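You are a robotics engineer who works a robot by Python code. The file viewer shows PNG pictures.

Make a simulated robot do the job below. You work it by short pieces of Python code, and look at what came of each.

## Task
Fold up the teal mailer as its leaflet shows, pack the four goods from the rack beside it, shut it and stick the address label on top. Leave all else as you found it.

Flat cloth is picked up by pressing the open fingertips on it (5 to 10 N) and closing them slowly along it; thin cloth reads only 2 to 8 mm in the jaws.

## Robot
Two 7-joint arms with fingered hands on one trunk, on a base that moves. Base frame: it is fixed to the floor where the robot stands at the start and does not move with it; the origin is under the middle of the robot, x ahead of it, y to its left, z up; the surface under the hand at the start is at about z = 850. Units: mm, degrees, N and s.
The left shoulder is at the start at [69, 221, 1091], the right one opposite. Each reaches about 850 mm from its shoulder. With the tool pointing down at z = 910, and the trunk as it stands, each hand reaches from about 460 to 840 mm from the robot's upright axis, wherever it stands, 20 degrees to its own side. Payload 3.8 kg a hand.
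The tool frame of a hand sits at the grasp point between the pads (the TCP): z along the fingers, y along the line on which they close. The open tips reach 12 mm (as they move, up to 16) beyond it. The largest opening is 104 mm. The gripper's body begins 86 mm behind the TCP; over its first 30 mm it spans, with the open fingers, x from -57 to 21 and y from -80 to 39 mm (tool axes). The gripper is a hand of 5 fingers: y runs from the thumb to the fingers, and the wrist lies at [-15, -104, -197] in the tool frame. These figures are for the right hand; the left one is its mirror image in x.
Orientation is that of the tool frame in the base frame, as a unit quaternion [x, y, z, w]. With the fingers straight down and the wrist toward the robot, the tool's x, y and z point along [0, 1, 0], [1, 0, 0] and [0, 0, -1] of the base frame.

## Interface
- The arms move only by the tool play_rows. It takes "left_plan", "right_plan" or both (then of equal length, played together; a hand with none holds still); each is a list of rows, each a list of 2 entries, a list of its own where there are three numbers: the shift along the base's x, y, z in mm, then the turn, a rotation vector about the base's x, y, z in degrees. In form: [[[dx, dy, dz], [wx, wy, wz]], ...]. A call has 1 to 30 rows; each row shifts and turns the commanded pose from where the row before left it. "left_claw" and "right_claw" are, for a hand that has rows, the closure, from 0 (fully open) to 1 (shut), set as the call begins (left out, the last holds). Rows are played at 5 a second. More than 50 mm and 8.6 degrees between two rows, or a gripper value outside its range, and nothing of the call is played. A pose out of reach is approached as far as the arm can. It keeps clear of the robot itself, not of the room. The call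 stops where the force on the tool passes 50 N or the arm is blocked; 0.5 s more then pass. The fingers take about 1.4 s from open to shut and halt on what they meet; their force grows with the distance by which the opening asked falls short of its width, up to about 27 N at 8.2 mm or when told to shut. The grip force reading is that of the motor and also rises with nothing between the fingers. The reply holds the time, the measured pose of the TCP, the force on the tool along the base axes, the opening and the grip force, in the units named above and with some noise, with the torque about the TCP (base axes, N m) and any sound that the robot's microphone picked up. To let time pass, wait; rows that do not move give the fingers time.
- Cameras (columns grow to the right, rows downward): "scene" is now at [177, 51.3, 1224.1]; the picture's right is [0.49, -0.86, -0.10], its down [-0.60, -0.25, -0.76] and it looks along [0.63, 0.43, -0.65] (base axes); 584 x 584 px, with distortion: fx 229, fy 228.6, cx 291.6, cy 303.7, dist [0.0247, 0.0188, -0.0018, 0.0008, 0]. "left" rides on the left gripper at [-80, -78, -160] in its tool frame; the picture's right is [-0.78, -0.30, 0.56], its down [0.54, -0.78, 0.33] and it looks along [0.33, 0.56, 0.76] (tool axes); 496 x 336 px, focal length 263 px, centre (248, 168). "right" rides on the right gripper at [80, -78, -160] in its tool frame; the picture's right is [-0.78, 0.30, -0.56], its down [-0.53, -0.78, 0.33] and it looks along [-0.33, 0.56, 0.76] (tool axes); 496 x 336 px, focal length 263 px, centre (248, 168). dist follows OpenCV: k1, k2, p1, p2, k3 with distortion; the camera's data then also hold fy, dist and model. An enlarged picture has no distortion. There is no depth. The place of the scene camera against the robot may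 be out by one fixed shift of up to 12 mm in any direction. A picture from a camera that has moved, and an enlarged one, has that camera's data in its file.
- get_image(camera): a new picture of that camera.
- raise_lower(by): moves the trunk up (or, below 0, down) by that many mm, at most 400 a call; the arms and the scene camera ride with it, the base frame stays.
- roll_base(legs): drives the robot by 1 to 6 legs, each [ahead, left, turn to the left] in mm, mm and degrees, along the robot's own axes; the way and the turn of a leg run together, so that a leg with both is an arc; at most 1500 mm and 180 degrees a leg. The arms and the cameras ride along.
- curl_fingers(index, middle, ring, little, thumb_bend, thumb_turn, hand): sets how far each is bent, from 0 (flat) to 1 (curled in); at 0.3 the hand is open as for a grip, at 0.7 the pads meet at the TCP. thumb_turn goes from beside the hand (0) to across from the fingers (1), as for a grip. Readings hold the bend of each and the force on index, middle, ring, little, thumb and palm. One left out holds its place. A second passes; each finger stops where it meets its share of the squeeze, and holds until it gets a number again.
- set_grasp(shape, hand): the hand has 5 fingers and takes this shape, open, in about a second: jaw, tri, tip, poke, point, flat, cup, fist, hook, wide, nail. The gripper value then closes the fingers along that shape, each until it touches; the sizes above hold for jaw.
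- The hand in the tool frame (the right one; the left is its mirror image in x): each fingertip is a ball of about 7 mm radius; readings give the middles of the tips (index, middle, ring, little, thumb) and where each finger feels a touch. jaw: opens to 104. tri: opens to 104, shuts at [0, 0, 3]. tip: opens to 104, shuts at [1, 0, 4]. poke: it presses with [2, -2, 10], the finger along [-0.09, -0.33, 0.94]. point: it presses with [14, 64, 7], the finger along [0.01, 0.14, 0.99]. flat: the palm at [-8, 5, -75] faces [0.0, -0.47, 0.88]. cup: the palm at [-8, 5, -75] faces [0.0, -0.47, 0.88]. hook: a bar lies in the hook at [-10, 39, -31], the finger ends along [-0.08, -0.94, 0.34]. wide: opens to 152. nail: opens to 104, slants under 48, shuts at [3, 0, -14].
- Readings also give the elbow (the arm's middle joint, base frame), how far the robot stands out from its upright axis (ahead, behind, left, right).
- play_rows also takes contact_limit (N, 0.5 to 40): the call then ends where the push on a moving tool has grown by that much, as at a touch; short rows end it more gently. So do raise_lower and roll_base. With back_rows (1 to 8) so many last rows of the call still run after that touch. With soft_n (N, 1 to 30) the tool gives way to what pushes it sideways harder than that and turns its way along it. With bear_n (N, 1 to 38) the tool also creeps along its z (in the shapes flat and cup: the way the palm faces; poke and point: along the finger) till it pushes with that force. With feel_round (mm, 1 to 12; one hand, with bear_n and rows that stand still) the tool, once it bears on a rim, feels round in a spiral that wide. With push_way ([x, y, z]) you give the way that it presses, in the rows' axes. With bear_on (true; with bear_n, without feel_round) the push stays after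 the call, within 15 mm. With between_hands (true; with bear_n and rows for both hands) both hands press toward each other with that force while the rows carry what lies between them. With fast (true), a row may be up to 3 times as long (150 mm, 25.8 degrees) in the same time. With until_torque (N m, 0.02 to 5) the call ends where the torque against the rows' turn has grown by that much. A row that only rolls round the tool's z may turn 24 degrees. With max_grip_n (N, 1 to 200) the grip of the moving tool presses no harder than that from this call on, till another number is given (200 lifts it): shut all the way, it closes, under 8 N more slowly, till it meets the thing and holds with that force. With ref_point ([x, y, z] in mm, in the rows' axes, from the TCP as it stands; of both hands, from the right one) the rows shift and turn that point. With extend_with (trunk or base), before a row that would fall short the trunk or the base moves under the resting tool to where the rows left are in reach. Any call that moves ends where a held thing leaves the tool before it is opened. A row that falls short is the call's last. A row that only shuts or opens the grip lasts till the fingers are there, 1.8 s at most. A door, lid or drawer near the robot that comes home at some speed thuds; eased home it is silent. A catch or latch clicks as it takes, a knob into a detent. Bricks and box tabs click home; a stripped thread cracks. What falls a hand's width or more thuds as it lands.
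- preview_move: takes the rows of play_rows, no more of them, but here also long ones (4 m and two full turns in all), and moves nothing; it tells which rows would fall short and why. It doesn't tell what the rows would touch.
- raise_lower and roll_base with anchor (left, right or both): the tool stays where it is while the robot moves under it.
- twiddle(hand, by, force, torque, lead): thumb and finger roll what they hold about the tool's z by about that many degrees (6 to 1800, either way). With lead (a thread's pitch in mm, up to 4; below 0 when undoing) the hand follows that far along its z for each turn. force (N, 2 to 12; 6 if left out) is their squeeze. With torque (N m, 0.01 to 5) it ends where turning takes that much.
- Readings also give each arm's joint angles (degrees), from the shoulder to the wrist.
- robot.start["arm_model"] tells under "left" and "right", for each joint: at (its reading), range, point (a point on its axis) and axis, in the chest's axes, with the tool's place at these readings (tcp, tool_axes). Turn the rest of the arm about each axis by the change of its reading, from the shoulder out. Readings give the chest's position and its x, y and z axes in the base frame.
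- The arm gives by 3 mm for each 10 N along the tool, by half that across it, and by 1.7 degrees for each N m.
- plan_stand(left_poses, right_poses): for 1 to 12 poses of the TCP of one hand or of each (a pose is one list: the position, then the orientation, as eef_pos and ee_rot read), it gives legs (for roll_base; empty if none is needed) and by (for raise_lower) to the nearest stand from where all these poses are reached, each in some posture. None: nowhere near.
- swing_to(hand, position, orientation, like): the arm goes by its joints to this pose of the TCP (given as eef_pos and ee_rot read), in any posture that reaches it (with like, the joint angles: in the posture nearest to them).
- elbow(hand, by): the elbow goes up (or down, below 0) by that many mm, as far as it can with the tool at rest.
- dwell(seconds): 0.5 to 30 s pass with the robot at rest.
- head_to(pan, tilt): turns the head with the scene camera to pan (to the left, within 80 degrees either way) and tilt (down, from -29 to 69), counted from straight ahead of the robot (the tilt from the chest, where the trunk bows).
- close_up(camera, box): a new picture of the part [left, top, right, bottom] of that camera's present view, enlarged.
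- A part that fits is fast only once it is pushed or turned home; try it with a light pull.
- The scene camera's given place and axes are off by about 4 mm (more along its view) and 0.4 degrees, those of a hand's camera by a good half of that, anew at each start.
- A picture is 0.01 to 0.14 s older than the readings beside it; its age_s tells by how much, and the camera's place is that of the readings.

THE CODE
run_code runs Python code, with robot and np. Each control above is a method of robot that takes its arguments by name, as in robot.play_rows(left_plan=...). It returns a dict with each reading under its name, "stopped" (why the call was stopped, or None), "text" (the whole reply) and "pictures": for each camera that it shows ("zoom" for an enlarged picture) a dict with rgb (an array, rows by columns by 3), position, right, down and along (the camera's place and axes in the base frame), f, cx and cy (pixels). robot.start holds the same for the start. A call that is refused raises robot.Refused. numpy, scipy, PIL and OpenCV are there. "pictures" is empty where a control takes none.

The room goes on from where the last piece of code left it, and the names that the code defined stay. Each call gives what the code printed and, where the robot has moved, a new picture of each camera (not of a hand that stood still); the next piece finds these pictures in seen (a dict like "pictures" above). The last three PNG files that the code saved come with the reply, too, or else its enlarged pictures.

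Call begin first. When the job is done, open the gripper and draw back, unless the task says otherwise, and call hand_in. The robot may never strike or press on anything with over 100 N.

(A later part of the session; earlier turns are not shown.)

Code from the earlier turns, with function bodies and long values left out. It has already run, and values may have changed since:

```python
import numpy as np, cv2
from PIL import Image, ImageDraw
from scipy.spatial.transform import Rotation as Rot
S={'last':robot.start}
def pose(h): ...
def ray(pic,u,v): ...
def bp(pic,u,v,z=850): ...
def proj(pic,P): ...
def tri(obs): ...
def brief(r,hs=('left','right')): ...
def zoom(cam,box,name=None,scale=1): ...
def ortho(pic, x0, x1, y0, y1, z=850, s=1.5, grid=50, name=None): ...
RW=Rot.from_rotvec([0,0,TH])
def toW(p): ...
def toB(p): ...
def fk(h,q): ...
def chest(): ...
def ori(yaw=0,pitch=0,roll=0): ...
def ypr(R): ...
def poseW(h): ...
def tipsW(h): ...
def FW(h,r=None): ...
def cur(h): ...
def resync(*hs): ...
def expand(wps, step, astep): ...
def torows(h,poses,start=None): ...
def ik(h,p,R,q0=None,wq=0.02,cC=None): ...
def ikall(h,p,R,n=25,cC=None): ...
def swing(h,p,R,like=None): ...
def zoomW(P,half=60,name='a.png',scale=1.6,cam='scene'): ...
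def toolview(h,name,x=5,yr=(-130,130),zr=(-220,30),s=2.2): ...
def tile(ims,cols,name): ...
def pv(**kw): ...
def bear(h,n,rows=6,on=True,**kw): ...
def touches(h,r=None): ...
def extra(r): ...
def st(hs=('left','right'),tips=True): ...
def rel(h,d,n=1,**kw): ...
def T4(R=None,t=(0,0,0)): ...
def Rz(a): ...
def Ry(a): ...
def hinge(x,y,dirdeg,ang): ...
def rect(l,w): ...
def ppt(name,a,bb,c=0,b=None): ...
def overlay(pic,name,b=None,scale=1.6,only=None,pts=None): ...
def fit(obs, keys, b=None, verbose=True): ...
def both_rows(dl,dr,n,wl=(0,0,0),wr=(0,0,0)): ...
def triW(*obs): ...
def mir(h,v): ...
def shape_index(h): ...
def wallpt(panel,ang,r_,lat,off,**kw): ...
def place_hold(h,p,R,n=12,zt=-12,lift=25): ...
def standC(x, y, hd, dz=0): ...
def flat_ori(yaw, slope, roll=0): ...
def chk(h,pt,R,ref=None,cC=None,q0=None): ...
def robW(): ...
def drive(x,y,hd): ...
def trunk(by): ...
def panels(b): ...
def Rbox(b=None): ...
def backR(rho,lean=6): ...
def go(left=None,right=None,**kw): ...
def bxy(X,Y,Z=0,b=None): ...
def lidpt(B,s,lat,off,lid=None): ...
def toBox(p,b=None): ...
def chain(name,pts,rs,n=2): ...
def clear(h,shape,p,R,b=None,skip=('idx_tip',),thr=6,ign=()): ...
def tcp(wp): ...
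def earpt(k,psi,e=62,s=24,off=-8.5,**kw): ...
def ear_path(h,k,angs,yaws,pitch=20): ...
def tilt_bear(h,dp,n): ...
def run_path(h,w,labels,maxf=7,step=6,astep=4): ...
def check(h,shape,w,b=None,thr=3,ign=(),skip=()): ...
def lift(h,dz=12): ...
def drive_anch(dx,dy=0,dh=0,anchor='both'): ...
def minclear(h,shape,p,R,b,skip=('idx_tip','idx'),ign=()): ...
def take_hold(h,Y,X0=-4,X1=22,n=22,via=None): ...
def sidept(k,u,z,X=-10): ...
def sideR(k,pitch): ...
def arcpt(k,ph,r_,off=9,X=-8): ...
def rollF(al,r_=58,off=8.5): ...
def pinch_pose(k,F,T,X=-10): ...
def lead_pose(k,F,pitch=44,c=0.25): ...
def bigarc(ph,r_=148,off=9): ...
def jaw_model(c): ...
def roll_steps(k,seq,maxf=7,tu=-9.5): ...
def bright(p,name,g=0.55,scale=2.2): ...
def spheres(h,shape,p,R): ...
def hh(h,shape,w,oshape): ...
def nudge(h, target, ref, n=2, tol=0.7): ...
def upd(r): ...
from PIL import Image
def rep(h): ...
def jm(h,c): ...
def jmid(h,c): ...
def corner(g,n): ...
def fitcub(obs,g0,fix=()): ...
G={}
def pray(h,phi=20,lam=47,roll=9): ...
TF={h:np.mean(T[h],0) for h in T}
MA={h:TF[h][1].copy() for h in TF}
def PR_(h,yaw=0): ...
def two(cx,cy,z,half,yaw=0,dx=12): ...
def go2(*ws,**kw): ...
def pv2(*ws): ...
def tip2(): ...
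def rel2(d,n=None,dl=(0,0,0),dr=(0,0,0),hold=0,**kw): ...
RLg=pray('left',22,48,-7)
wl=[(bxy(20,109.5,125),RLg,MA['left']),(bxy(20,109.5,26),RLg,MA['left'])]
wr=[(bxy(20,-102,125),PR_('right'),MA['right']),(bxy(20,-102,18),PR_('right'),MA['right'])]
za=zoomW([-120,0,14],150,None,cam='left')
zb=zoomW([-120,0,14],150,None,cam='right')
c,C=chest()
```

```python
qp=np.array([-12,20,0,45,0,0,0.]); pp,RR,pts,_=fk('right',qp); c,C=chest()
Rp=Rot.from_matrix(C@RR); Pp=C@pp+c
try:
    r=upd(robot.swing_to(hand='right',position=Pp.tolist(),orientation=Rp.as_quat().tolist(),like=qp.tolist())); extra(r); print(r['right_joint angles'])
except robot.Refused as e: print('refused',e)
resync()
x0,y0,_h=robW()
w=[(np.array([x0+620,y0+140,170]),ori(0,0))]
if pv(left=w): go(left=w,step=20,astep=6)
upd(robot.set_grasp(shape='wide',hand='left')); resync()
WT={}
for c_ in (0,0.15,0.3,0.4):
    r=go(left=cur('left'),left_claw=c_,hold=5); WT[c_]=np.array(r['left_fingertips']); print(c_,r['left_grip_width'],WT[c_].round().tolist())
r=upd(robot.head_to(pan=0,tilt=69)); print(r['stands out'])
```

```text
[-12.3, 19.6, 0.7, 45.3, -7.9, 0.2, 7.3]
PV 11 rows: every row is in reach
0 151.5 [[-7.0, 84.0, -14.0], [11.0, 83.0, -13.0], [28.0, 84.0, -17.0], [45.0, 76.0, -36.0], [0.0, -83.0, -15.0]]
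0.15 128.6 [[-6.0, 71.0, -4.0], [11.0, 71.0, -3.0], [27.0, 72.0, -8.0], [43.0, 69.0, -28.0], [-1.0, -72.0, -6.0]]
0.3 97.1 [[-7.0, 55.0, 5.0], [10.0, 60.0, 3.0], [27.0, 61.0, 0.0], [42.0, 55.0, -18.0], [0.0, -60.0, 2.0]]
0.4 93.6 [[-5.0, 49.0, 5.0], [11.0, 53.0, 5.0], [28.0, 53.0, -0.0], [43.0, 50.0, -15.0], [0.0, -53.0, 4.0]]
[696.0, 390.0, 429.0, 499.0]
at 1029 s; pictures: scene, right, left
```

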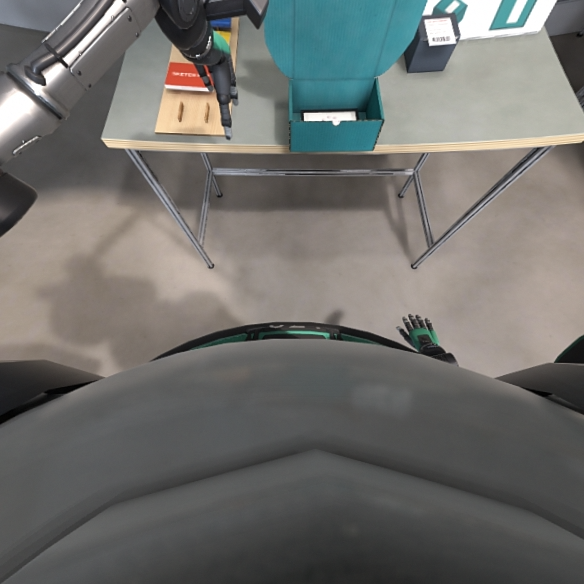

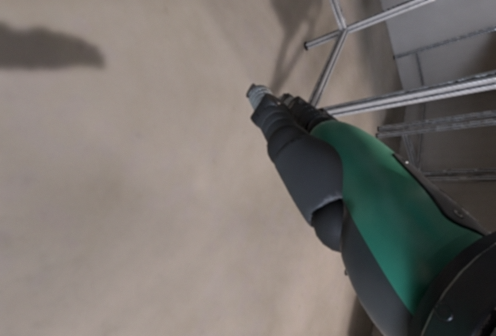

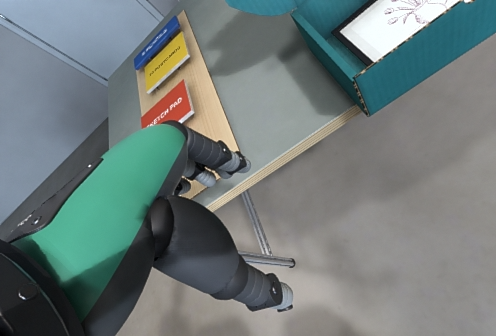

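```python
pic=seen['scene']
for uv in [(211,267),(414,267),(219,196),(402,196)]: print(uv,toW(bp(pic,*uv,z=10)).round())
for uv in [(102,140),(584,135)]: print('table',toW(bp(pic,*uv,z=850)).round())
print(robW(), [k for k in robot.start.keys()])
print(robot.start['text'][:1500])
for nm in('pad','pc','pen'):
    gg=G[nm]; R=ori(gg[2],0)
    try:
        r=robot.plan_stand(left_poses=[list(toB([gg[0],gg[1],z]))+list((RW*R).as_quat()) for z in (25,80)]); print(nm,r['text'][:300])
    except Exception as e: print(e)
```

```text
(211, 267) [-152.  650. -840.]
(414, 267) [-148. -684. -840.]
(219, 196) [ 436.  657. -840.]
(402, 196) [ 435. -690. -840.]
table [-188.  680.    0.]
table [-199. -698.    0.]
(np.float64(-953.2220073956448), np.float64(109.60674736222484), np.float64(0.1843394488422252)) ['stopped', 'text', 'time_s', 'left_eef_pos', 'left_ee_rot', 'left_wrist_force', 'left_moment', 'left_grip_width', 'left_gripper_force', 'left_shape', 'left_bend', 'left_finger forces', 'left_fingertips', 'left_joint angles', 'left_elbow', 'right_eef_pos', 'right_ee_rot', 'right_wrist_force', 'right_moment', 'right_grip_width', 'right_gripper_force', 'right_shape', 'right_bend', 'right_finger forces', 'right_fingertips', 'right_joint angles', 'right_elbow', 'trunk travel left (down, up)', 'robot x, y, heading', 'stands out', 'chest position', 'chest axes', 'head pan, tilt', 'pictures', 'arm_model']
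time_s: 0.0
left_eef_pos: [356.7, 440.1, 1053.6]
left_ee_rot: [0.707, 0.707, 0.0, 0.0]
left_wrist_force: [-0.3, 0.3, 0.1]
left_moment: [0.02, -0.01, 0.01]
left_grip_width: 103.8
left_gripper_force: 0.1
left_shape: jaw
left_bend: [0.3, 0.3, 0.3, 0.3, 0.3, 0.97]
left_finger forces: [0.0, 0.0, 0.0, 0.0, 0.1, 0.0]
left_fingertips: [[-6.5, 58.7, 3.2], [11.1, 59.0, 3.7], [28.1, 59.3, 0.0], [43.3, 57.5, -18.4], [-0.1, -59.2, 1.6]]
left_joint angles: [10.1, 61.2, 55.4, 125.5, 78.4, -112.8, 11.6]
left_elbow: [78.1, 490.0, 971.1]
right_eef_pos: [562.8, -8.1, 1095.5]
right_ee_rot: [0.707, 0.707, 0.0, 0.0]
right_wrist_force: [0.2, 0.5, 0.6]
right_moment: [0.03, -0.02, -0.01]
right_grip_width: 103.7
right_gripper_force: 0.1
right_shape: jaw
right_bend: [0.3, 0.3, 0.3, 0.3, 0.3, 0.97]
right_finger forces: [0.1, 0.1, 0.0, 0.0, 0.0, 0.1]
right_fingertips: [[5.7, 57.7, 3.2], [-10.5, 59.6, 3.9], [-28.3, 58.8, 0.4], [-43.8, 56.8, -18.8], [0.7, -58.7, 2.2]]
right_joint angles: [110.6, 20.2, -67.0, 90.1, -116.9, 101.2, -118.2]
right_elbow: [345.0, -295.3, 1146.2]
trunk travel left (down, up): [-175.0, 281.0]
robot x, y, heading: [-1.7, -3.0, -0.2]
stands out: [639.0, 316.0, 554.0, 370.0]
chest position: [29.8, -0.0, 1099.0]
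chest axes: [[0.9785, 0.0, -0.2062], [0.0, 1.0, -0.0001], [0.2062, 0.0001, 0.9785]]
head pan, tilt: [30.2, 30.2]
pad legs: [[450.0, 0.0, 0.0]]
by: 0.0
pc legs: [[525.0, 0.0, 0.0]]
by: -200.0
pen legs: [[600.0, 75.0, 0.0], [0.0, 0.0, -15.0]]
by: -100.0
at 1029 s; pictures: scene
```

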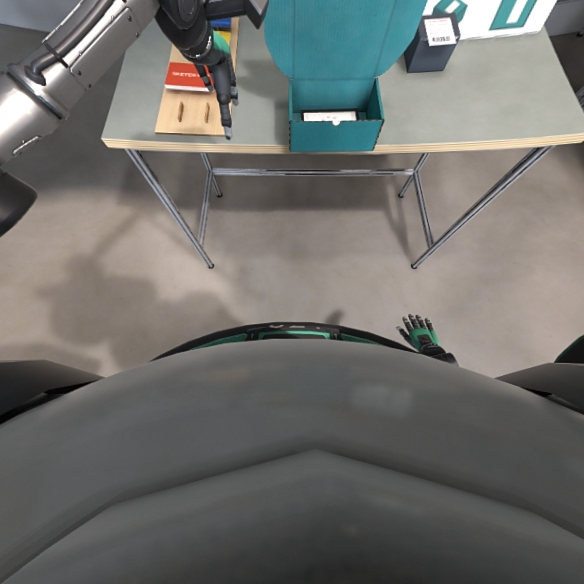

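```python
upd(robot.head_to(pan=15,tilt=42))
trunk(-100)
gg=G['pad']; Rg=ori(gg[2],0,-3)
x0,y0,_h=robW()
w=[(np.array([x0+650,y0+175,120]),Rg)]
if pv(left=w): go(left=w,left_claw=0.15,step=20)
drive(-640,265,0)
def gpt(gg,z,dy=-3): return np.array([gg[0],gg[1]+dy,z])
w=[(gpt(gg,110),Rg),(gpt(gg,50),Rg)]
if pv(left=w+[(gpt(gg,27),Rg)]):
    go(left=w,step=15); nudge('left',gpt(gg,50),np.zeros(3)); st(('left',)); print(toW(S['last']['left_elbow']))
    z1=zoomW(gpt(gg,30),45,'z1.png',1.5)
```

```text
chest [-947.9  113.8  318.4]
PV 2 rows: every row is in reach
robot [-648.4  267.4    0.2]
PV 5 rows: every row is in reach
t 1039.8 
  left p [ 61.4 439.7  50.3] ypr [-1.4 -0.3 -3. ] F [ 0.5 -1.   0.1] w 129.2 ff [0.0, 0.0, 0.0, 0.0, 0.1, 0.1] q [63, 17, -34, 62, 29, -71, 20]
     idx [131.7 432.8  55.8] mid [132.6 449.7  52.6] ring [134.  466.   56.4] lit [131.5 482.8  75.7] thumb [-10.5 442.4  56.2] touch {}
[-348.8  560.6  175.8]
at 1040 s; pictures: scene, right, left, z1.png
```

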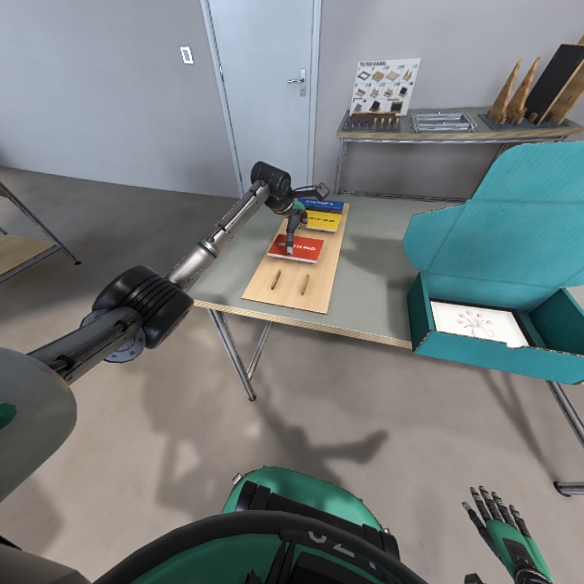

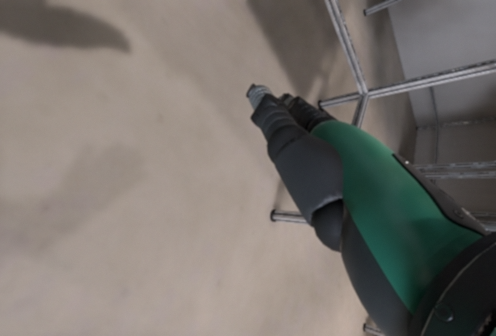

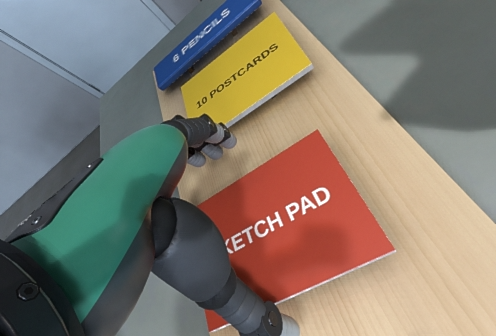

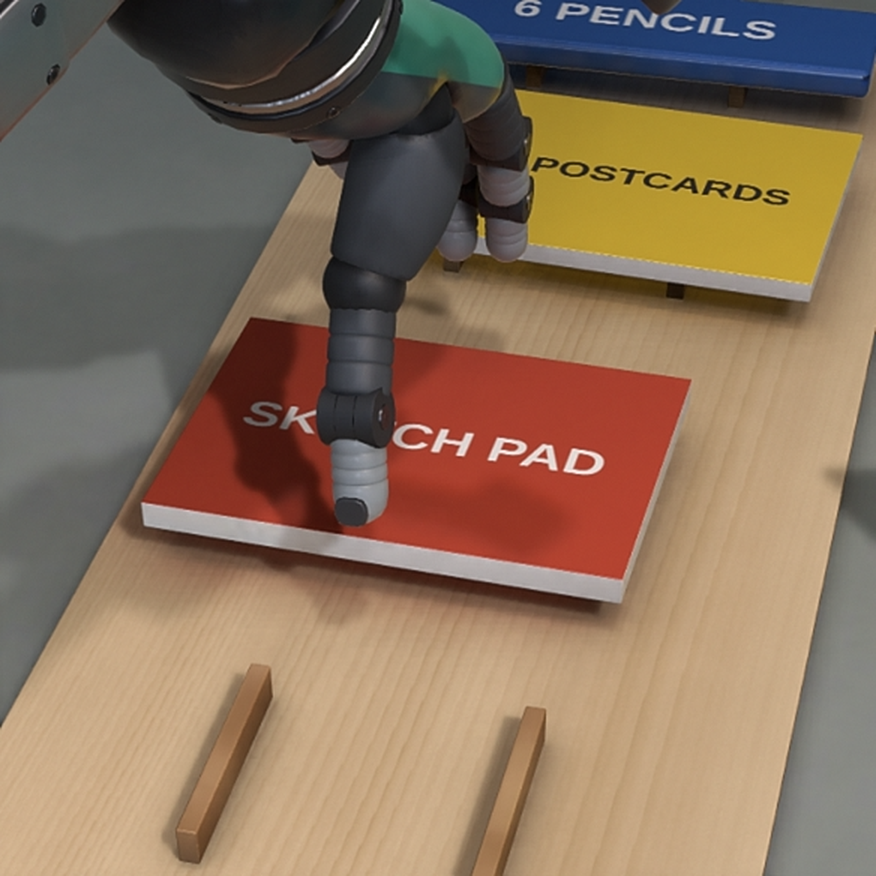

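```python
fitcub([(seen['left'],1,dict(BRt=(318,130),FRt=(396,250),FLt=(208,331))),(z1,1.5,dict(FLt=(141,503),FRt=(623,581),BLt=(251,318),BRt=(691,379),FRb=(621,602),FLb=(143,526)))],gg,fix=(3,4))
go(left=(gpt(gg,27),Rg),step=6,contact_limit=4); print(nudge('left',gpt(gg,26.5),np.zeros(3)))
r=go(left=cur('left'),left_claw=0.5,max_grip_n=12,hold=6); st(('left',))
r=rel('left',(0,0,15),4); st(('left',))
zoomW(gpt(gg,30),45,'z1.png',1.5)
```

```text
cx,cy,th,w,l,z0,z1 [ 57.8 443.   -1.4 103.8 147.2  23.   30.8] rms 0.9
[ 60.  441.3  27. ]
t 1045.0 
  left p [ 61.7 440.9  27.2] ypr [-1.3 -0.3 -3. ] F [0.7 0.3 2.8] w 96.3 ff [6.3, 5.0, 2.3, 0.0, 12.8, 0.0] q [62, 17, -34, 61, 29, -68, 20]
     idx [118.1 433.4  24.8] mid [117.  451.1  23.5] ring [117.1 466.9  25.3] lit [112.2 481.9  40.1] thumb [  1.7 441.7  26.6] touch {'idx': [111.6, 433.2, 27.9], 'mid': [111.9, 451.0, 21.6], 'ring': [112.4, 467.1, 25.4], 'thumb': [6.6, 441.7, 26.2]}
   > stopped in row 4 (left hand): the held thing left the tool; the commanded pose is now the measured one
t 1046.5 STOP
  left p [ 60.2 440.3  38.4] ypr [-1.4 -0.3 -3. ] F [ 0.3  0.3 -0.2] w 81.9 ff [0.0, 0.1, 0.1, 0.0, 0.0, 0.0] q [62, 17, -34, 62, 29, -69, 20]
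     idx [106.1 433.   33.6] mid [105.5 450.3  34.6] ring [108.3 465.3  35.4] lit [108.7 482.1  50.5] thumb [ 11.7 441.   35.1] touch {}
at 1046 s; pictures: scene, left, z1.png
```

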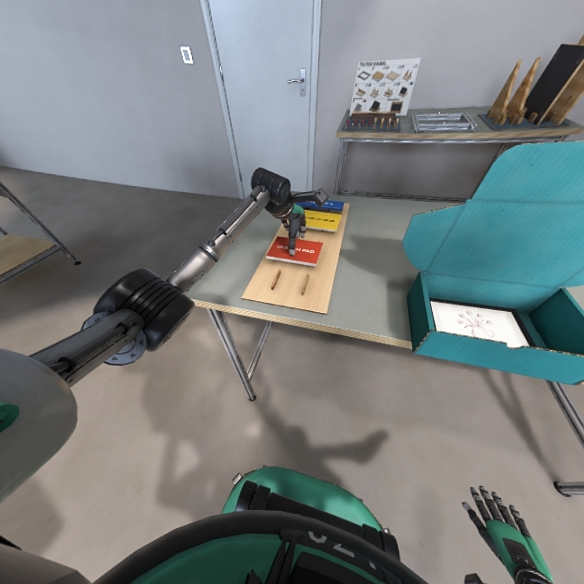

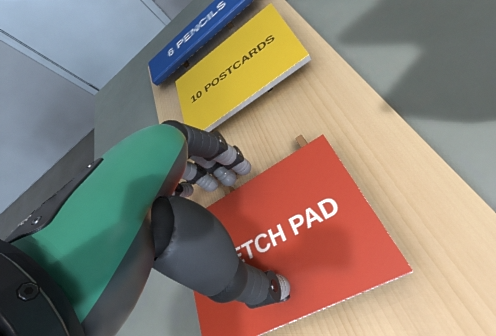

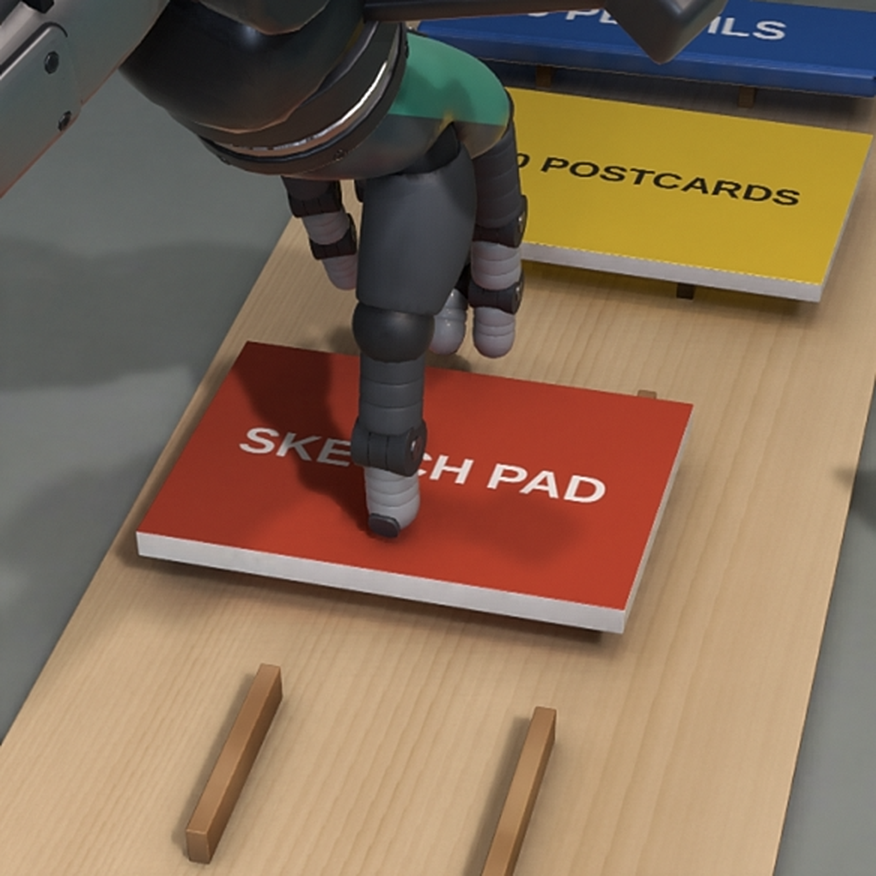

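```python
resync(); p,R=poseW('left')
go(left=(p+[0,0,8],R),left_claw=0.3,hold=2); go(left=(p+[0,0,70],R),step=15)
w=[(np.array([-40,430,150]),ori(-72,0))]
if pv(left=w):
    r=go(left=w,step=20,astep=6,hold=3); print(r['left_grip_width'],r['left_bend'],r['left_fingertips'])
    p,R=poseW('left'); zs=zoomW(p+[0,0,40],42,None)
    # rectify onto the tool plane x=-8
    ys=np.arange(110,-110,-0.25); zs_=np.arange(-130,25,0.25); Yt,Zt=np.meshgrid(ys,zs_)
    P=p+R.apply(np.c_[np.full(Yt.size,-8),Yt.ravel(),Zt.ravel()]); uv=proj(zs,toB(P)).astype(np.float32).reshape(*Yt.shape,2)
    out=cv2.remap(zs['rgb'],uv[...,0],uv[...,1],cv2.INTER_CUBIC); im=Image.fromarray((255*(out/255.)**0.6).astype(np.uint8)); d=ImageDraw.Draw(im,'RGBA')
    for y in range(-100,101,20): d.line([((110-y)*4,0),((110-y)*4,620)],fill=(255,255,0,60)); d.text(((110-y)*4+2,2),str(y),fill=(255,255,0))
    for z in range(-120,21,20): d.line([(0,(z+130)*4),(880,(z+130)*4)],fill=(255,255,0,60)); d.text((2,(z+130)*4),str(z),fill=(255,255,0))
    im.resize((1320,930)).save('z1.png')
```

```text
PV 9 rows: every row is in reach
105.5 [0.29, 0.3, 0.29, 0.31, 0.34, 0.97] [[-6.4, 60.3, 2.1], [10.1, 59.4, 2.5], [28.2, 60.4, -0.2], [43.2, 56.4, -19.0], [0.2, -61.1, 0.6]]
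at 1052 s; pictures: scene, left, z1.png
```

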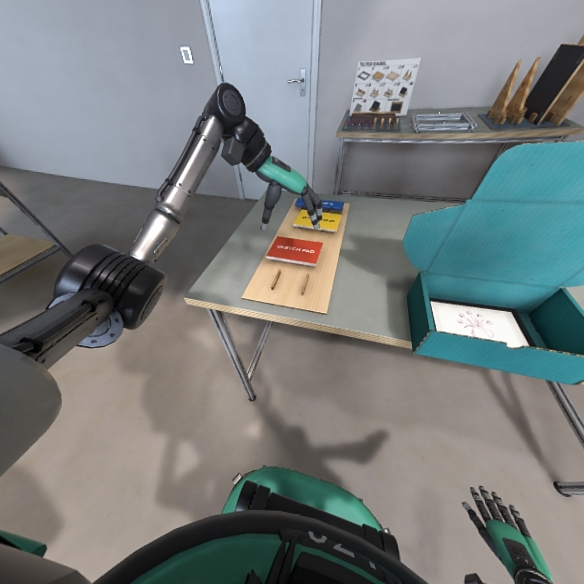

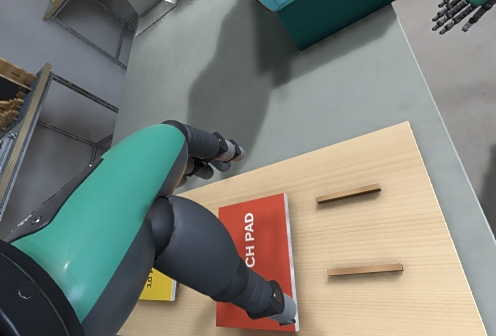

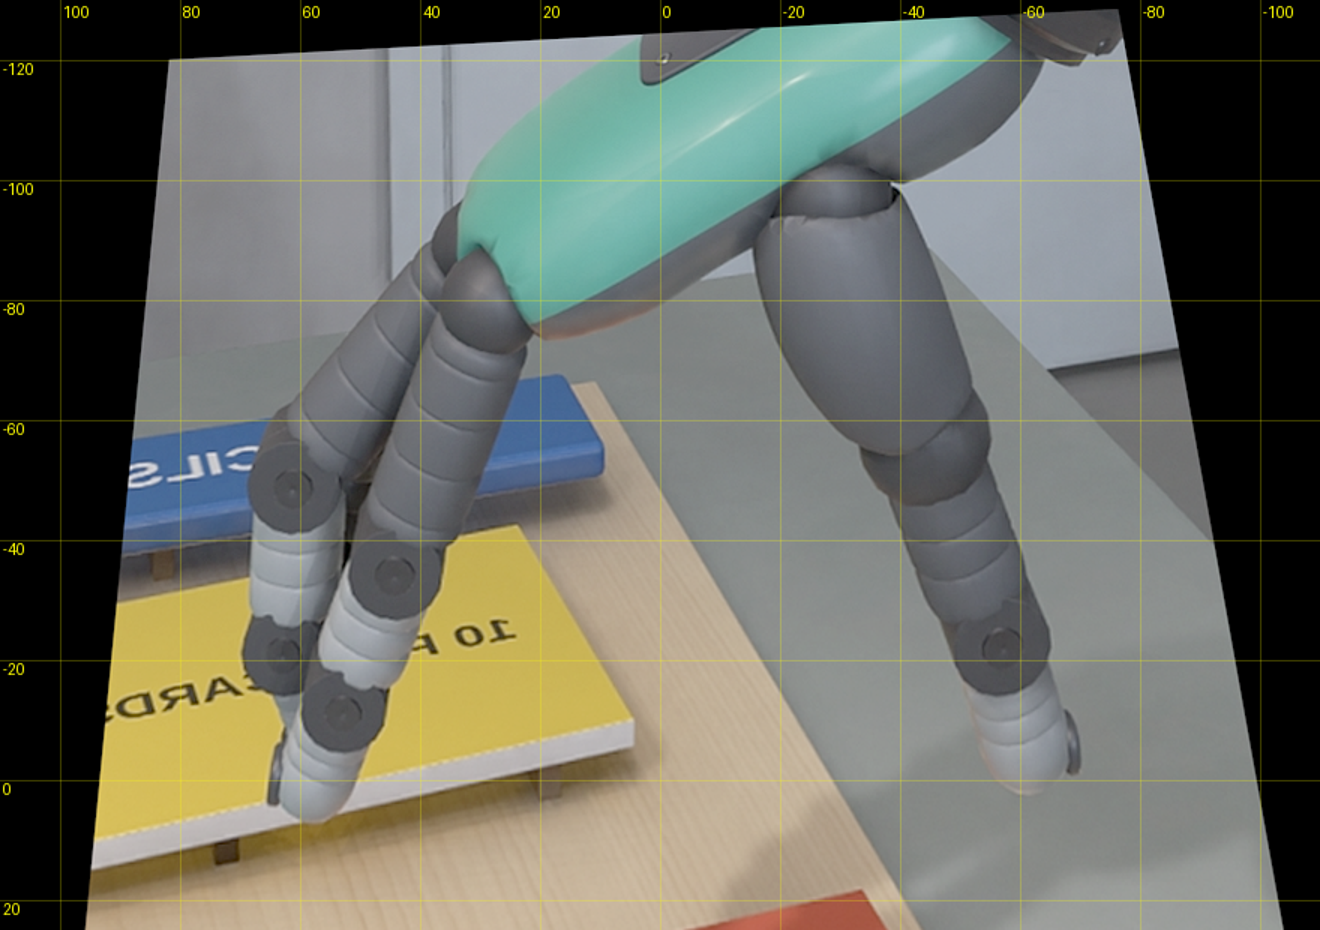

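```python
zs=zoomW([45,443,25],40,'z1.png',1.5)
zl=zoomW([45,443,25],130,None,cam='left'); bright(zl,'z2.png',0.9,2.2)
```

```text
at 1052 s; pictures: z1.png, z2.png
```

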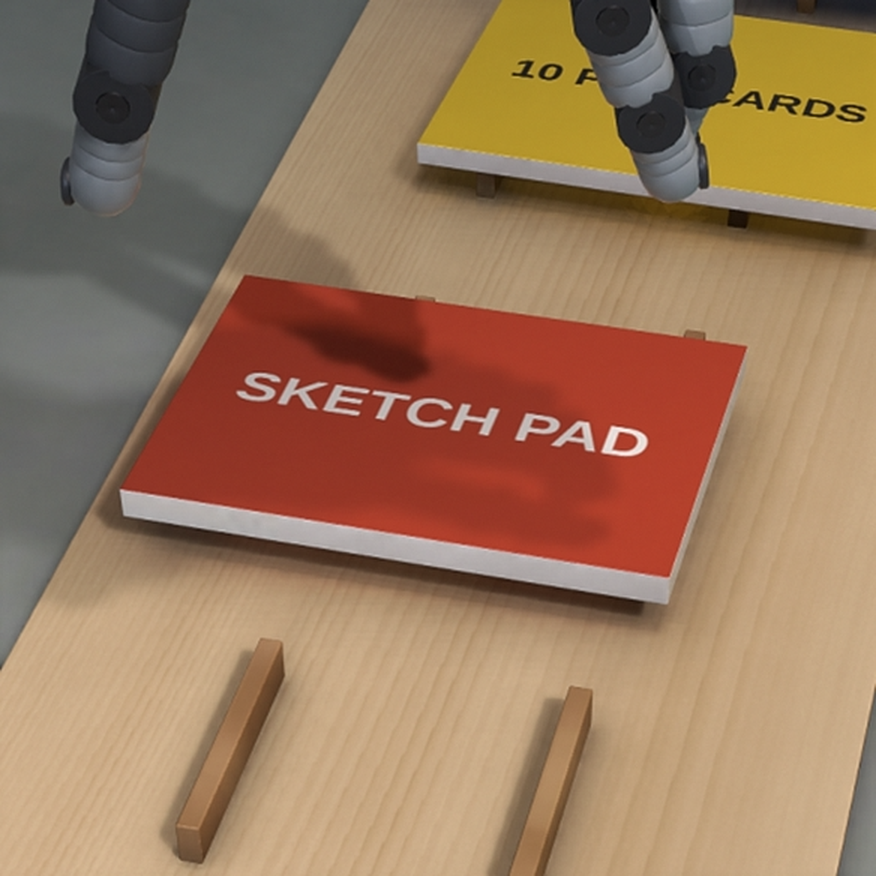

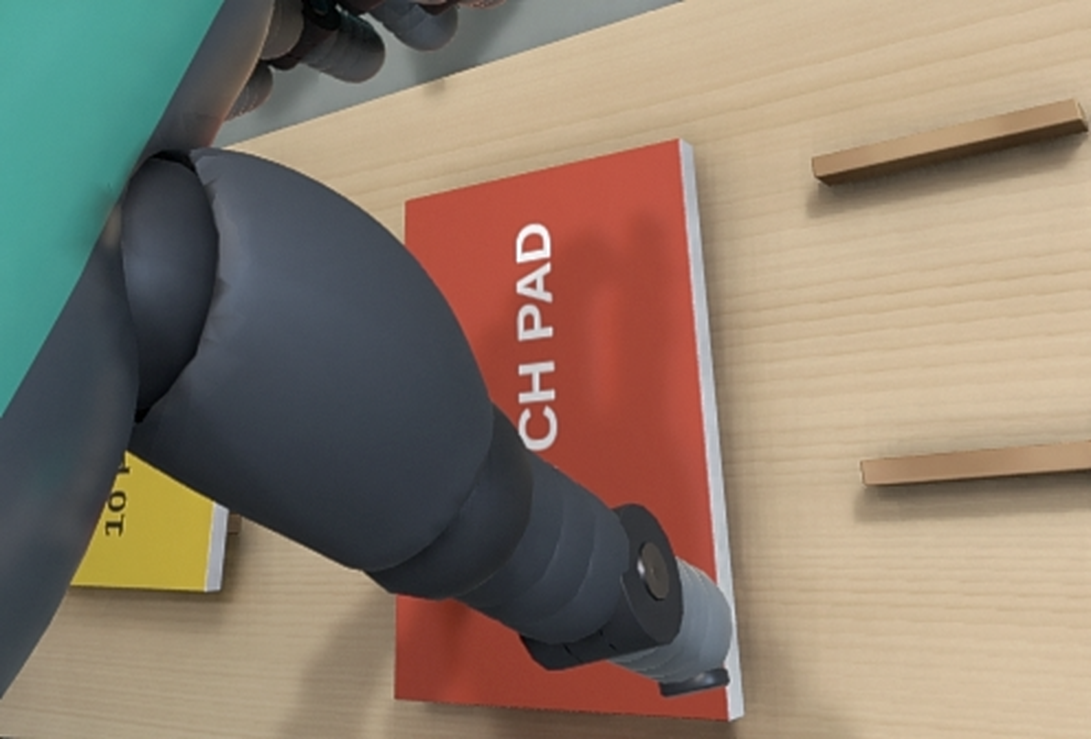

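```python
gg=fitcub([(zl,2.2,dict(FRt=(679,140),BRt=(405,201),BLt=(395,698),FLt=(728,719),FLb=(743,714),FRb=(691,146))),(zs,1.5,dict(FLt=(120,489),FRt=(670,577),BLt=(245,275),BRt=(747,346),FRb=(668,603),FLb=(122,516)))],G['pad'],fix=(3,4))
G['pad']=gg; Rg=ori(gg[2],-0.5,-3)
w=[(gpt(gg,110),Rg),(gpt(gg,45),Rg)]
if pv(left=w):
    go(left=w,left_claw=0.15,step=15,astep=6); nudge('left',gpt(gg,45),np.zeros(3))
    go(left=(gpt(gg,23),Rg),step=6,contact_limit=4); print(nudge('left',gpt(gg,22),np.zeros(3)))
    r=go(left=cur('left'),left_claw=0.5,max_grip_n=15,hold=6); st(('left',))
    r=rel('left',(0,0,10),5); st(('left',))
    zoomW(gpt(gg,30),40,'z1.png',1.5)
```

```text
cx,cy,th,w,l,z0,z1 [ 44.4 442.8  -0.9 103.8 147.2  22.2  30.4] rms 2.2
PV 11 rows: every row is in reach
[ 42.  440.3  21.6]
t 1062.1 
  left p [ 43.8 440.8  23.9] ypr [-0.7 -0.3 -3.1] F [1.8 0.  4.4] w 100.3 ff [8.7, 7.2, 0.4, 0.1, 14.2, 0.0] q [58, 19, -33, 68, 28, -70, 22]
     idx [103.2 433.7  20.5] mid [100.6 451.1  18.8] ring [105.8 468.6  24.2] lit [ 91.7 482.7  35.7] thumb [-15.4 440.6  21.8] touch {'idx': [95.8, 433.2, 27.9], 'mid': [96.0, 450.5, 18.6], 'ring': [109.2, 467.7, 17.0], 'thumb': [-9.1, 442.0, 26.1]}
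t 1063.5 
  left p [ 43.9 439.9  33.4] ypr [-0.9 -0.8 -3. ] F [0.7 0.6 4.2] w 91.3 ff [2.6, 1.5, 0.0, 0.1, 5.1, 0.0] q [59, 19, -33, 68, 28, -72, 22]
     idx [ 89.2 433.4  27.2] mid [ 89.7 449.6  28. ] ring [105.4 467.6  33. ] lit [ 92.9 482.6  44.7] thumb [  7.4 440.3  28. ] touch {'idx': [83.0, 433.6, 31.2], 'mid': [84.4, 450.2, 28.7], 'thumb': [9.0, 441.4, 22.0]}
at 1063 s; pictures: scene, left, z1.png
```

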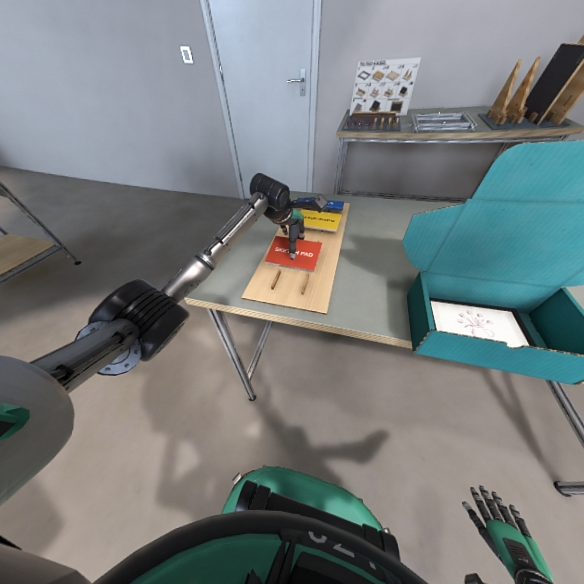

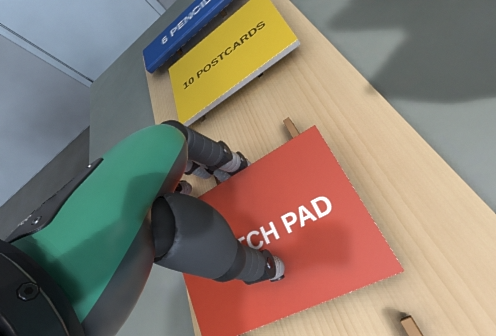

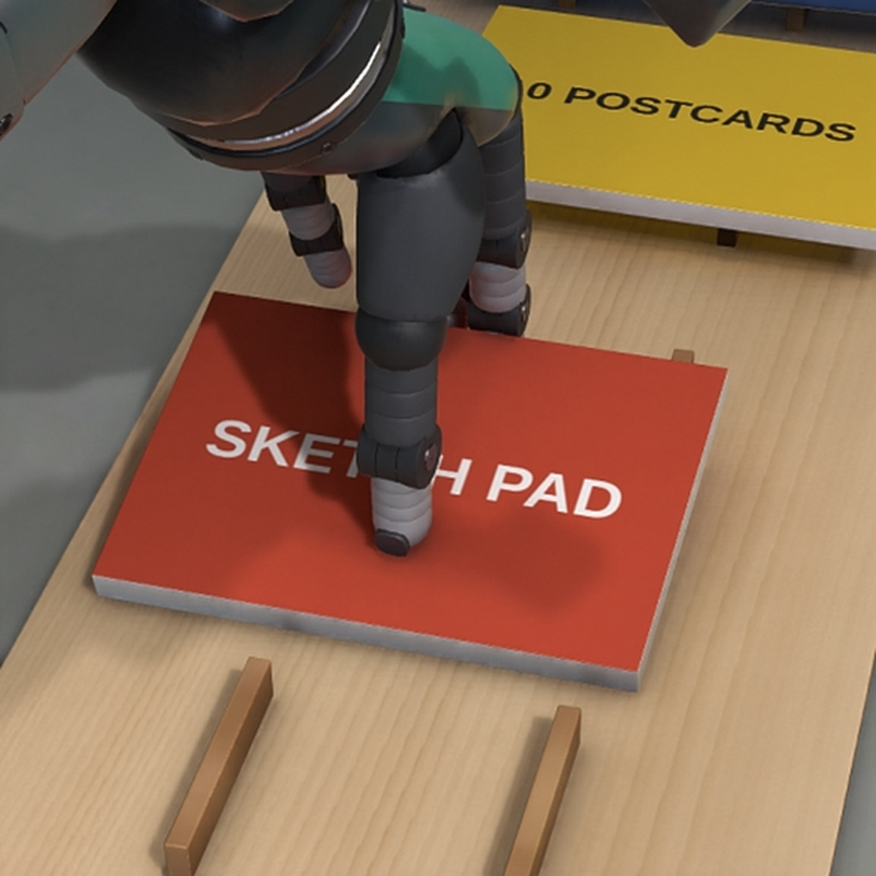

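```python
resync(); 
r=upd(robot.curl_fingers(hand='left',index=0.25,middle=0.27,ring=0.27,little=0.27)); extra(r); st(('left',))
for i in range(3):
    r=rel('left',(0,0,6),3)
st(('left',))
p,R=poseW('left'); go(left=(p+[0,0,20],R),left_claw=0.2,max_grip_n=200,step=8); 
w=[(np.array([-40,430,150]),ori(-72,0))]; go(left=[(p+[0,0,80],R)]+w,step=15,astep=6)
zs=zoomW([45,443,25],40,'z1.png',1.5)
zl=zoomW([30,443,25],130,None,cam='left'); bright(zl,'z2.png',0.9,2.2)
```

```text
t 1064.8 
  left p [ 43.8 439.8  33.1] ypr [-0.9 -0.4 -3. ] F [-0.3 -0.3  2.7] w 77.4 ff [0.0, 0.0, 0.2, 0.1, 2.1, 0.0] q [59, 19, -33, 68, 28, -72, 22]
     idx [ 99.3 432.4  28.9] mid [107.2 449.4  28.3] ring [108.3 467.   32.7] lit [104.  483.8  51.4] thumb [  7.3 440.1  27.5] touch {'thumb': [8.9, 439.9, 21.2]}
t 1067.8 
  left p [ 43.5 439.2  49.5] ypr [-0.9 -0.3 -3. ] F [0.4 0.1 0.4] w 84.5 ff [0.0, 0.0, 0.0, 0.0, 0.0, 0.0] q [60, 19, -33, 69, 28, -74, 22]
     idx [107.7 431.1  48.7] mid [106.9 448.9  44.8] ring [108.  466.4  49.2] lit [103.7 483.2  68. ] thumb [  8.1 439.5  43.3] touch {}
at 1072 s; pictures: scene, left, z1.png, z2.png
```

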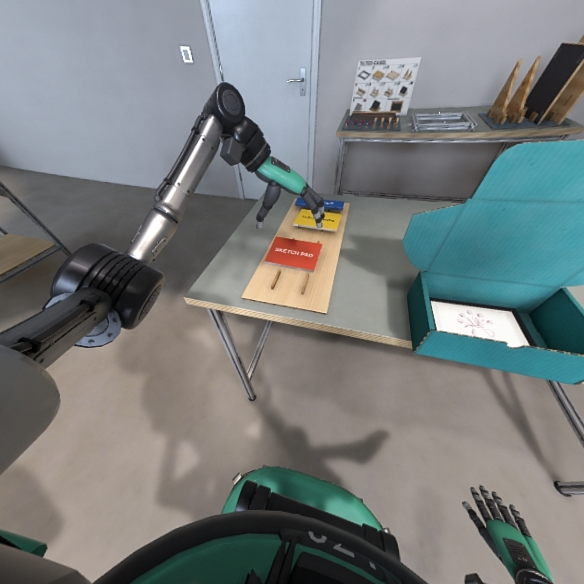

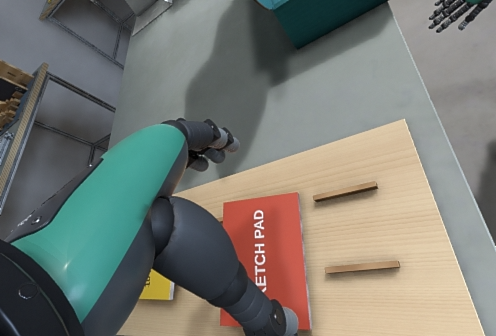

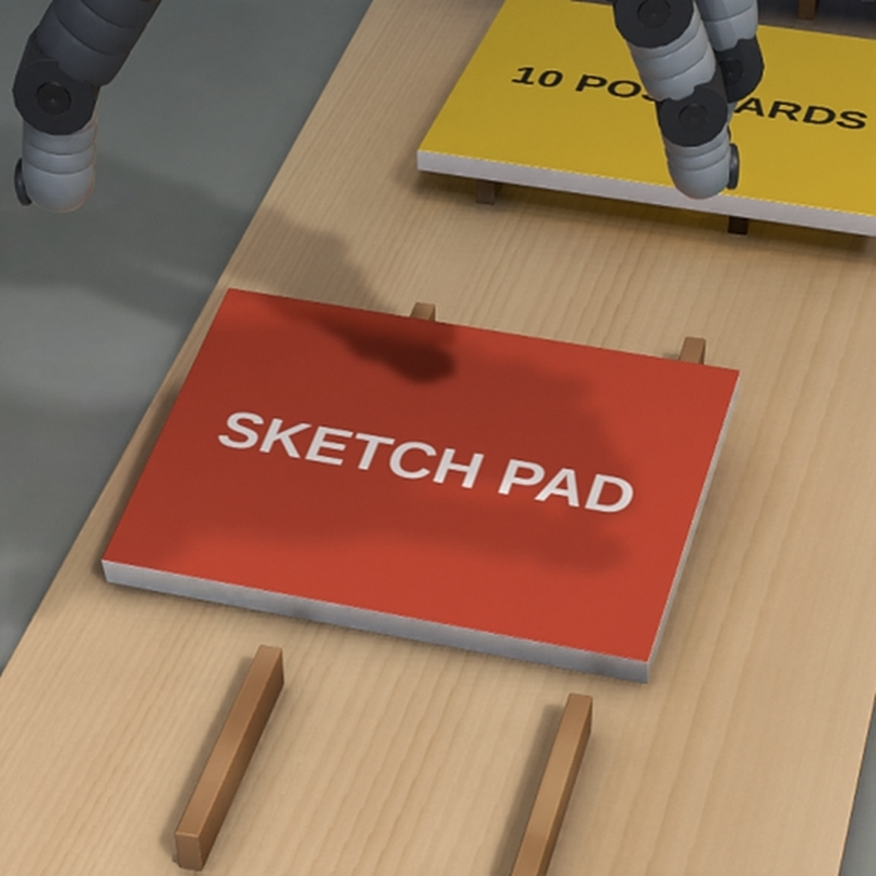

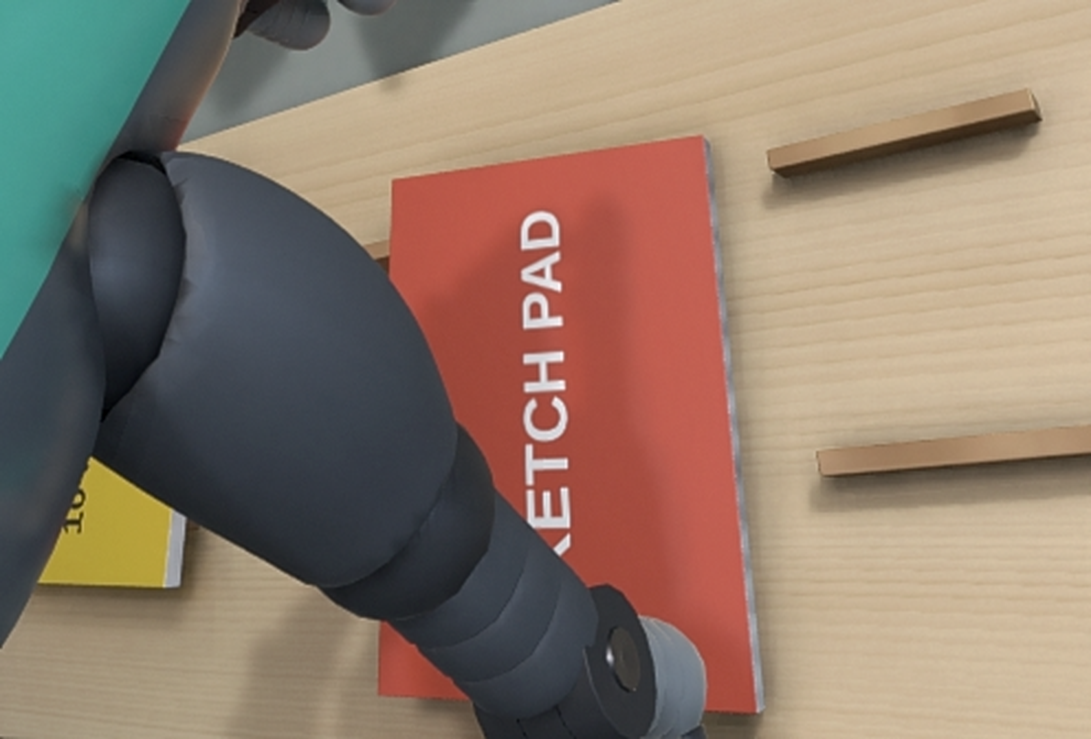

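```python
def sideview(x=-8):
    p,R=poseW('left'); zs=zoomW(p+[0,0,40],48,None)
    ys=np.arange(110,-110,-1/3); zs_=np.arange(-100,25,1/3); Yt,Zt=np.meshgrid(ys,zs_)
    P=p+R.apply(np.c_[np.full(Yt.size,x),Yt.ravel(),Zt.ravel()]); uv=proj(zs,toB(P)).astype(np.float32).reshape(*Yt.shape,2)
    out=cv2.remap(zs['rgb'],uv[...,0],uv[...,1],cv2.INTER_CUBIC); im=Image.fromarray((255*(out/255.)**0.6).astype(np.uint8)); d=ImageDraw.Draw(im,'RGBA')
    for y in range(-100,101,20): d.line([((110-y)*3,0),((110-y)*3,620)],fill=(255,255,0,60)); d.text(((110-y)*3+2,2),str(y),fill=(255,255,0))
    for z in range(-80,21,20): d.line([(0,(z+100)*3),(880,(z+100)*3)],fill=(255,255,0,60)); d.text((2,(z+100)*3),str(z),fill=(255,255,0))
    return im
ims=[]; r=S['last']; print(r['left_shape'],r['left_grip_width'],r['left_bend'],r['left_fingertips']); ims.append(sideview())
for c_ in (0.1,0.25,0.45):
    r=go(left=cur('left'),left_claw=c_,hold=5); print(c_,r['left_grip_width'],r['left_bend'],r['left_fingertips']); ims.append(sideview())
tile(ims,2,'z1.png')
```

```text
wide 120.1 [0.25, 0.25, 0.24, 0.18, 0.03, 0.98] [[-6.2, 67.4, -2.4], [11.5, 68.9, -1.7], [28.1, 68.3, -4.1], [42.8, 65.6, -24.9], [0.2, -67.4, -2.8]]
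0.1 137.1 [0.2, 0.21, 0.19, 0.1, 0.0, 1.0] [[-6.2, 75.6, -8.4], [11.2, 76.7, -6.9], [28.2, 75.1, -11.5], [44.2, 72.1, -31.6], [-0.1, -75.8, -8.2]]
0.25 111.8 [0.27, 0.28, 0.27, 0.25, 0.38, 0.97] [[-5.9, 63.6, 0.4], [10.7, 63.5, 0.2], [27.7, 64.1, -3.9], [43.1, 61.5, -23.0], [-0.2, -65.5, -0.9]]
0.45 83.7 [0.38, 0.38, 0.38, 0.38, 0.38, 0.98] [[-6.4, 49.3, 4.5], [11.4, 49.6, 3.3], [28.3, 49.8, 0.1], [42.5, 48.5, -14.7], [-1.1, -48.1, 3.3]]
at 1079 s; pictures: scene, left, z1.png
```

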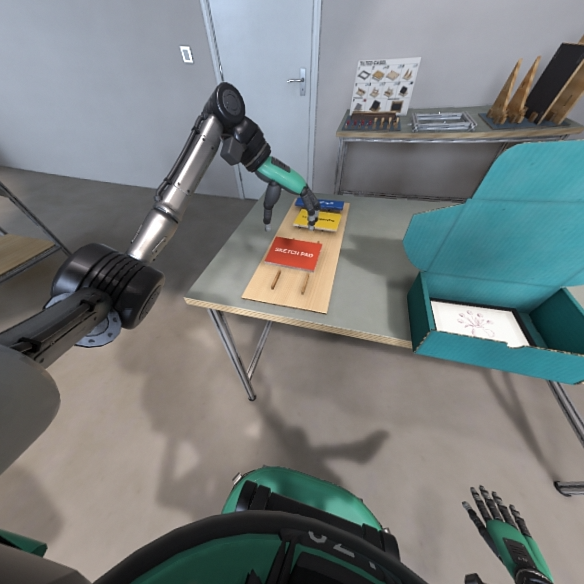

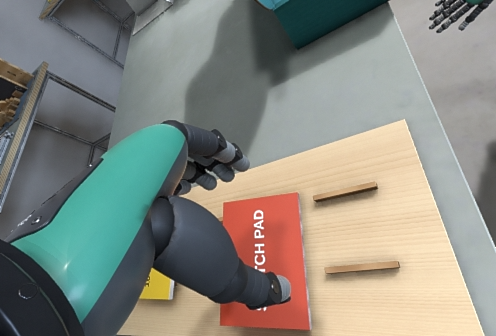

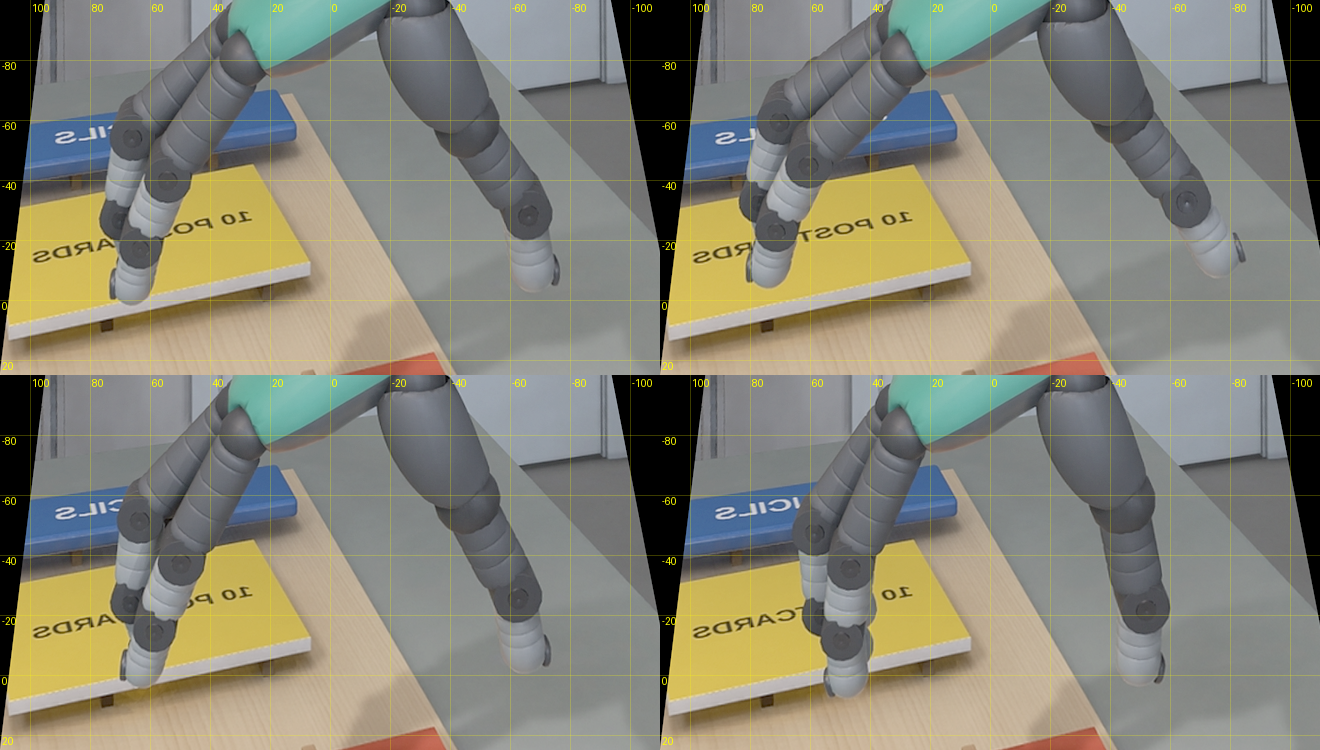

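```python
pts={}
for n,a_,b_ in [('FLt',(102,560),(754,713)),('FRt',(648,662),(702,135)),('BLt',(229,288),(378,695)),('BRt',(739,370),(393,179))]:
    pts[n],res=triW((zs,1.5,*a_),(zl,2.2,*b_)); print(n,pts[n],res)
drive(-900,440,0); trunk(95); upd(robot.head_to(pan=0,tilt=38))
x0,y0,_h=robW()
def PV_(h,phi=22,lam=31,yaw=0): return Rot.from_euler('z',yaw,degrees=True)*pray(h,phi,lam,-1)
for h in TF: print(PV_(h).apply(TF[h]-TF[h][1]).round().tolist())
wl=[(np.array([x0+540,y0+160,200]),ori(-30,10)),(np.array([x0+590,y0+140,125]),PV_('left'),MA['left'])]
if pv(left=wl): go(left=wl,step=20,astep=6)
P,R=tcp((np.array([x0+590,y0-140,125]),PV_('right'),MA['right']))
swing('right',P,R,like=[45,15,-30,90,25,-95,125])
upd(robot.set_grasp(shape='flat',hand='left')); upd(robot.set_grasp(shape='flat',hand='right')); resync(); st()
```

```text
FLt [-20.7 518.3  21.4] [0.1 0.1]
FRt [-25.3 372.2  18.3] [0.4 0.4]
BLt [ 79.1 514.   40.4] [0.4 0.4]
BRt [ 75.7 368.5  37. ] [0.4 0.4]
robot [-891.3  442.8   -0. ]
chest [-911.9  441.3  415.1]
[[17.0, -6.0, 20.0], [0.0, 0.0, 0.0], [-24.0, 0.0, 2.0], [-54.0, -4.0, 17.0], [27.0, -2.0, 73.0]]
[[17.0, 2.0, 19.0], [0.0, 0.0, 0.0], [-23.0, 0.0, 2.0], [-54.0, 1.0, 15.0], [27.0, 3.0, 73.0]]
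PV 21 rows: every row is in reach
ik [ 42.  16. -21.  93.  42. -96. 114.] 0.0 elbow [-670.2  150.3  212.3]
t 1094.7 
  left p [-322.8  512.5  204.1] ypr [ 57.2 -52.5 -37.6] F [0.5 0.3 0.2] w 95.6 ff [0.0, 0.0, 0.0, 0.0, 0.1, 0.0] q [40, 12, -16, 93, 38, -99, 110]
     idx [-284.2  582.2  144. ] mid [-300.6  583.9  124.9] ring [-326.   583.8  126. ] lit [-354.7  579.9  142. ] thumb [-274.7  581.1  197.1] touch {}
  right p [-322.   375.6  205.1] ypr [-57.5 -52.3  37.7] F [ 0.5 -0.5  0.5] w 0.0 ff [0.0, 0.0, 0.1, 0.0, 0.1, 0.0] q [43, 18, -22, 93, 44, -94, 115]
     idx [-284.1  306.   145.2] mid [-300.8  303.8  126.1] ring [-325.   303.5  126.5] lit [-354.8  304.9  141.2] thumb [-273.7  307.1  199.1] touch {}
at 1095 s; pictures: scene, right, left
```

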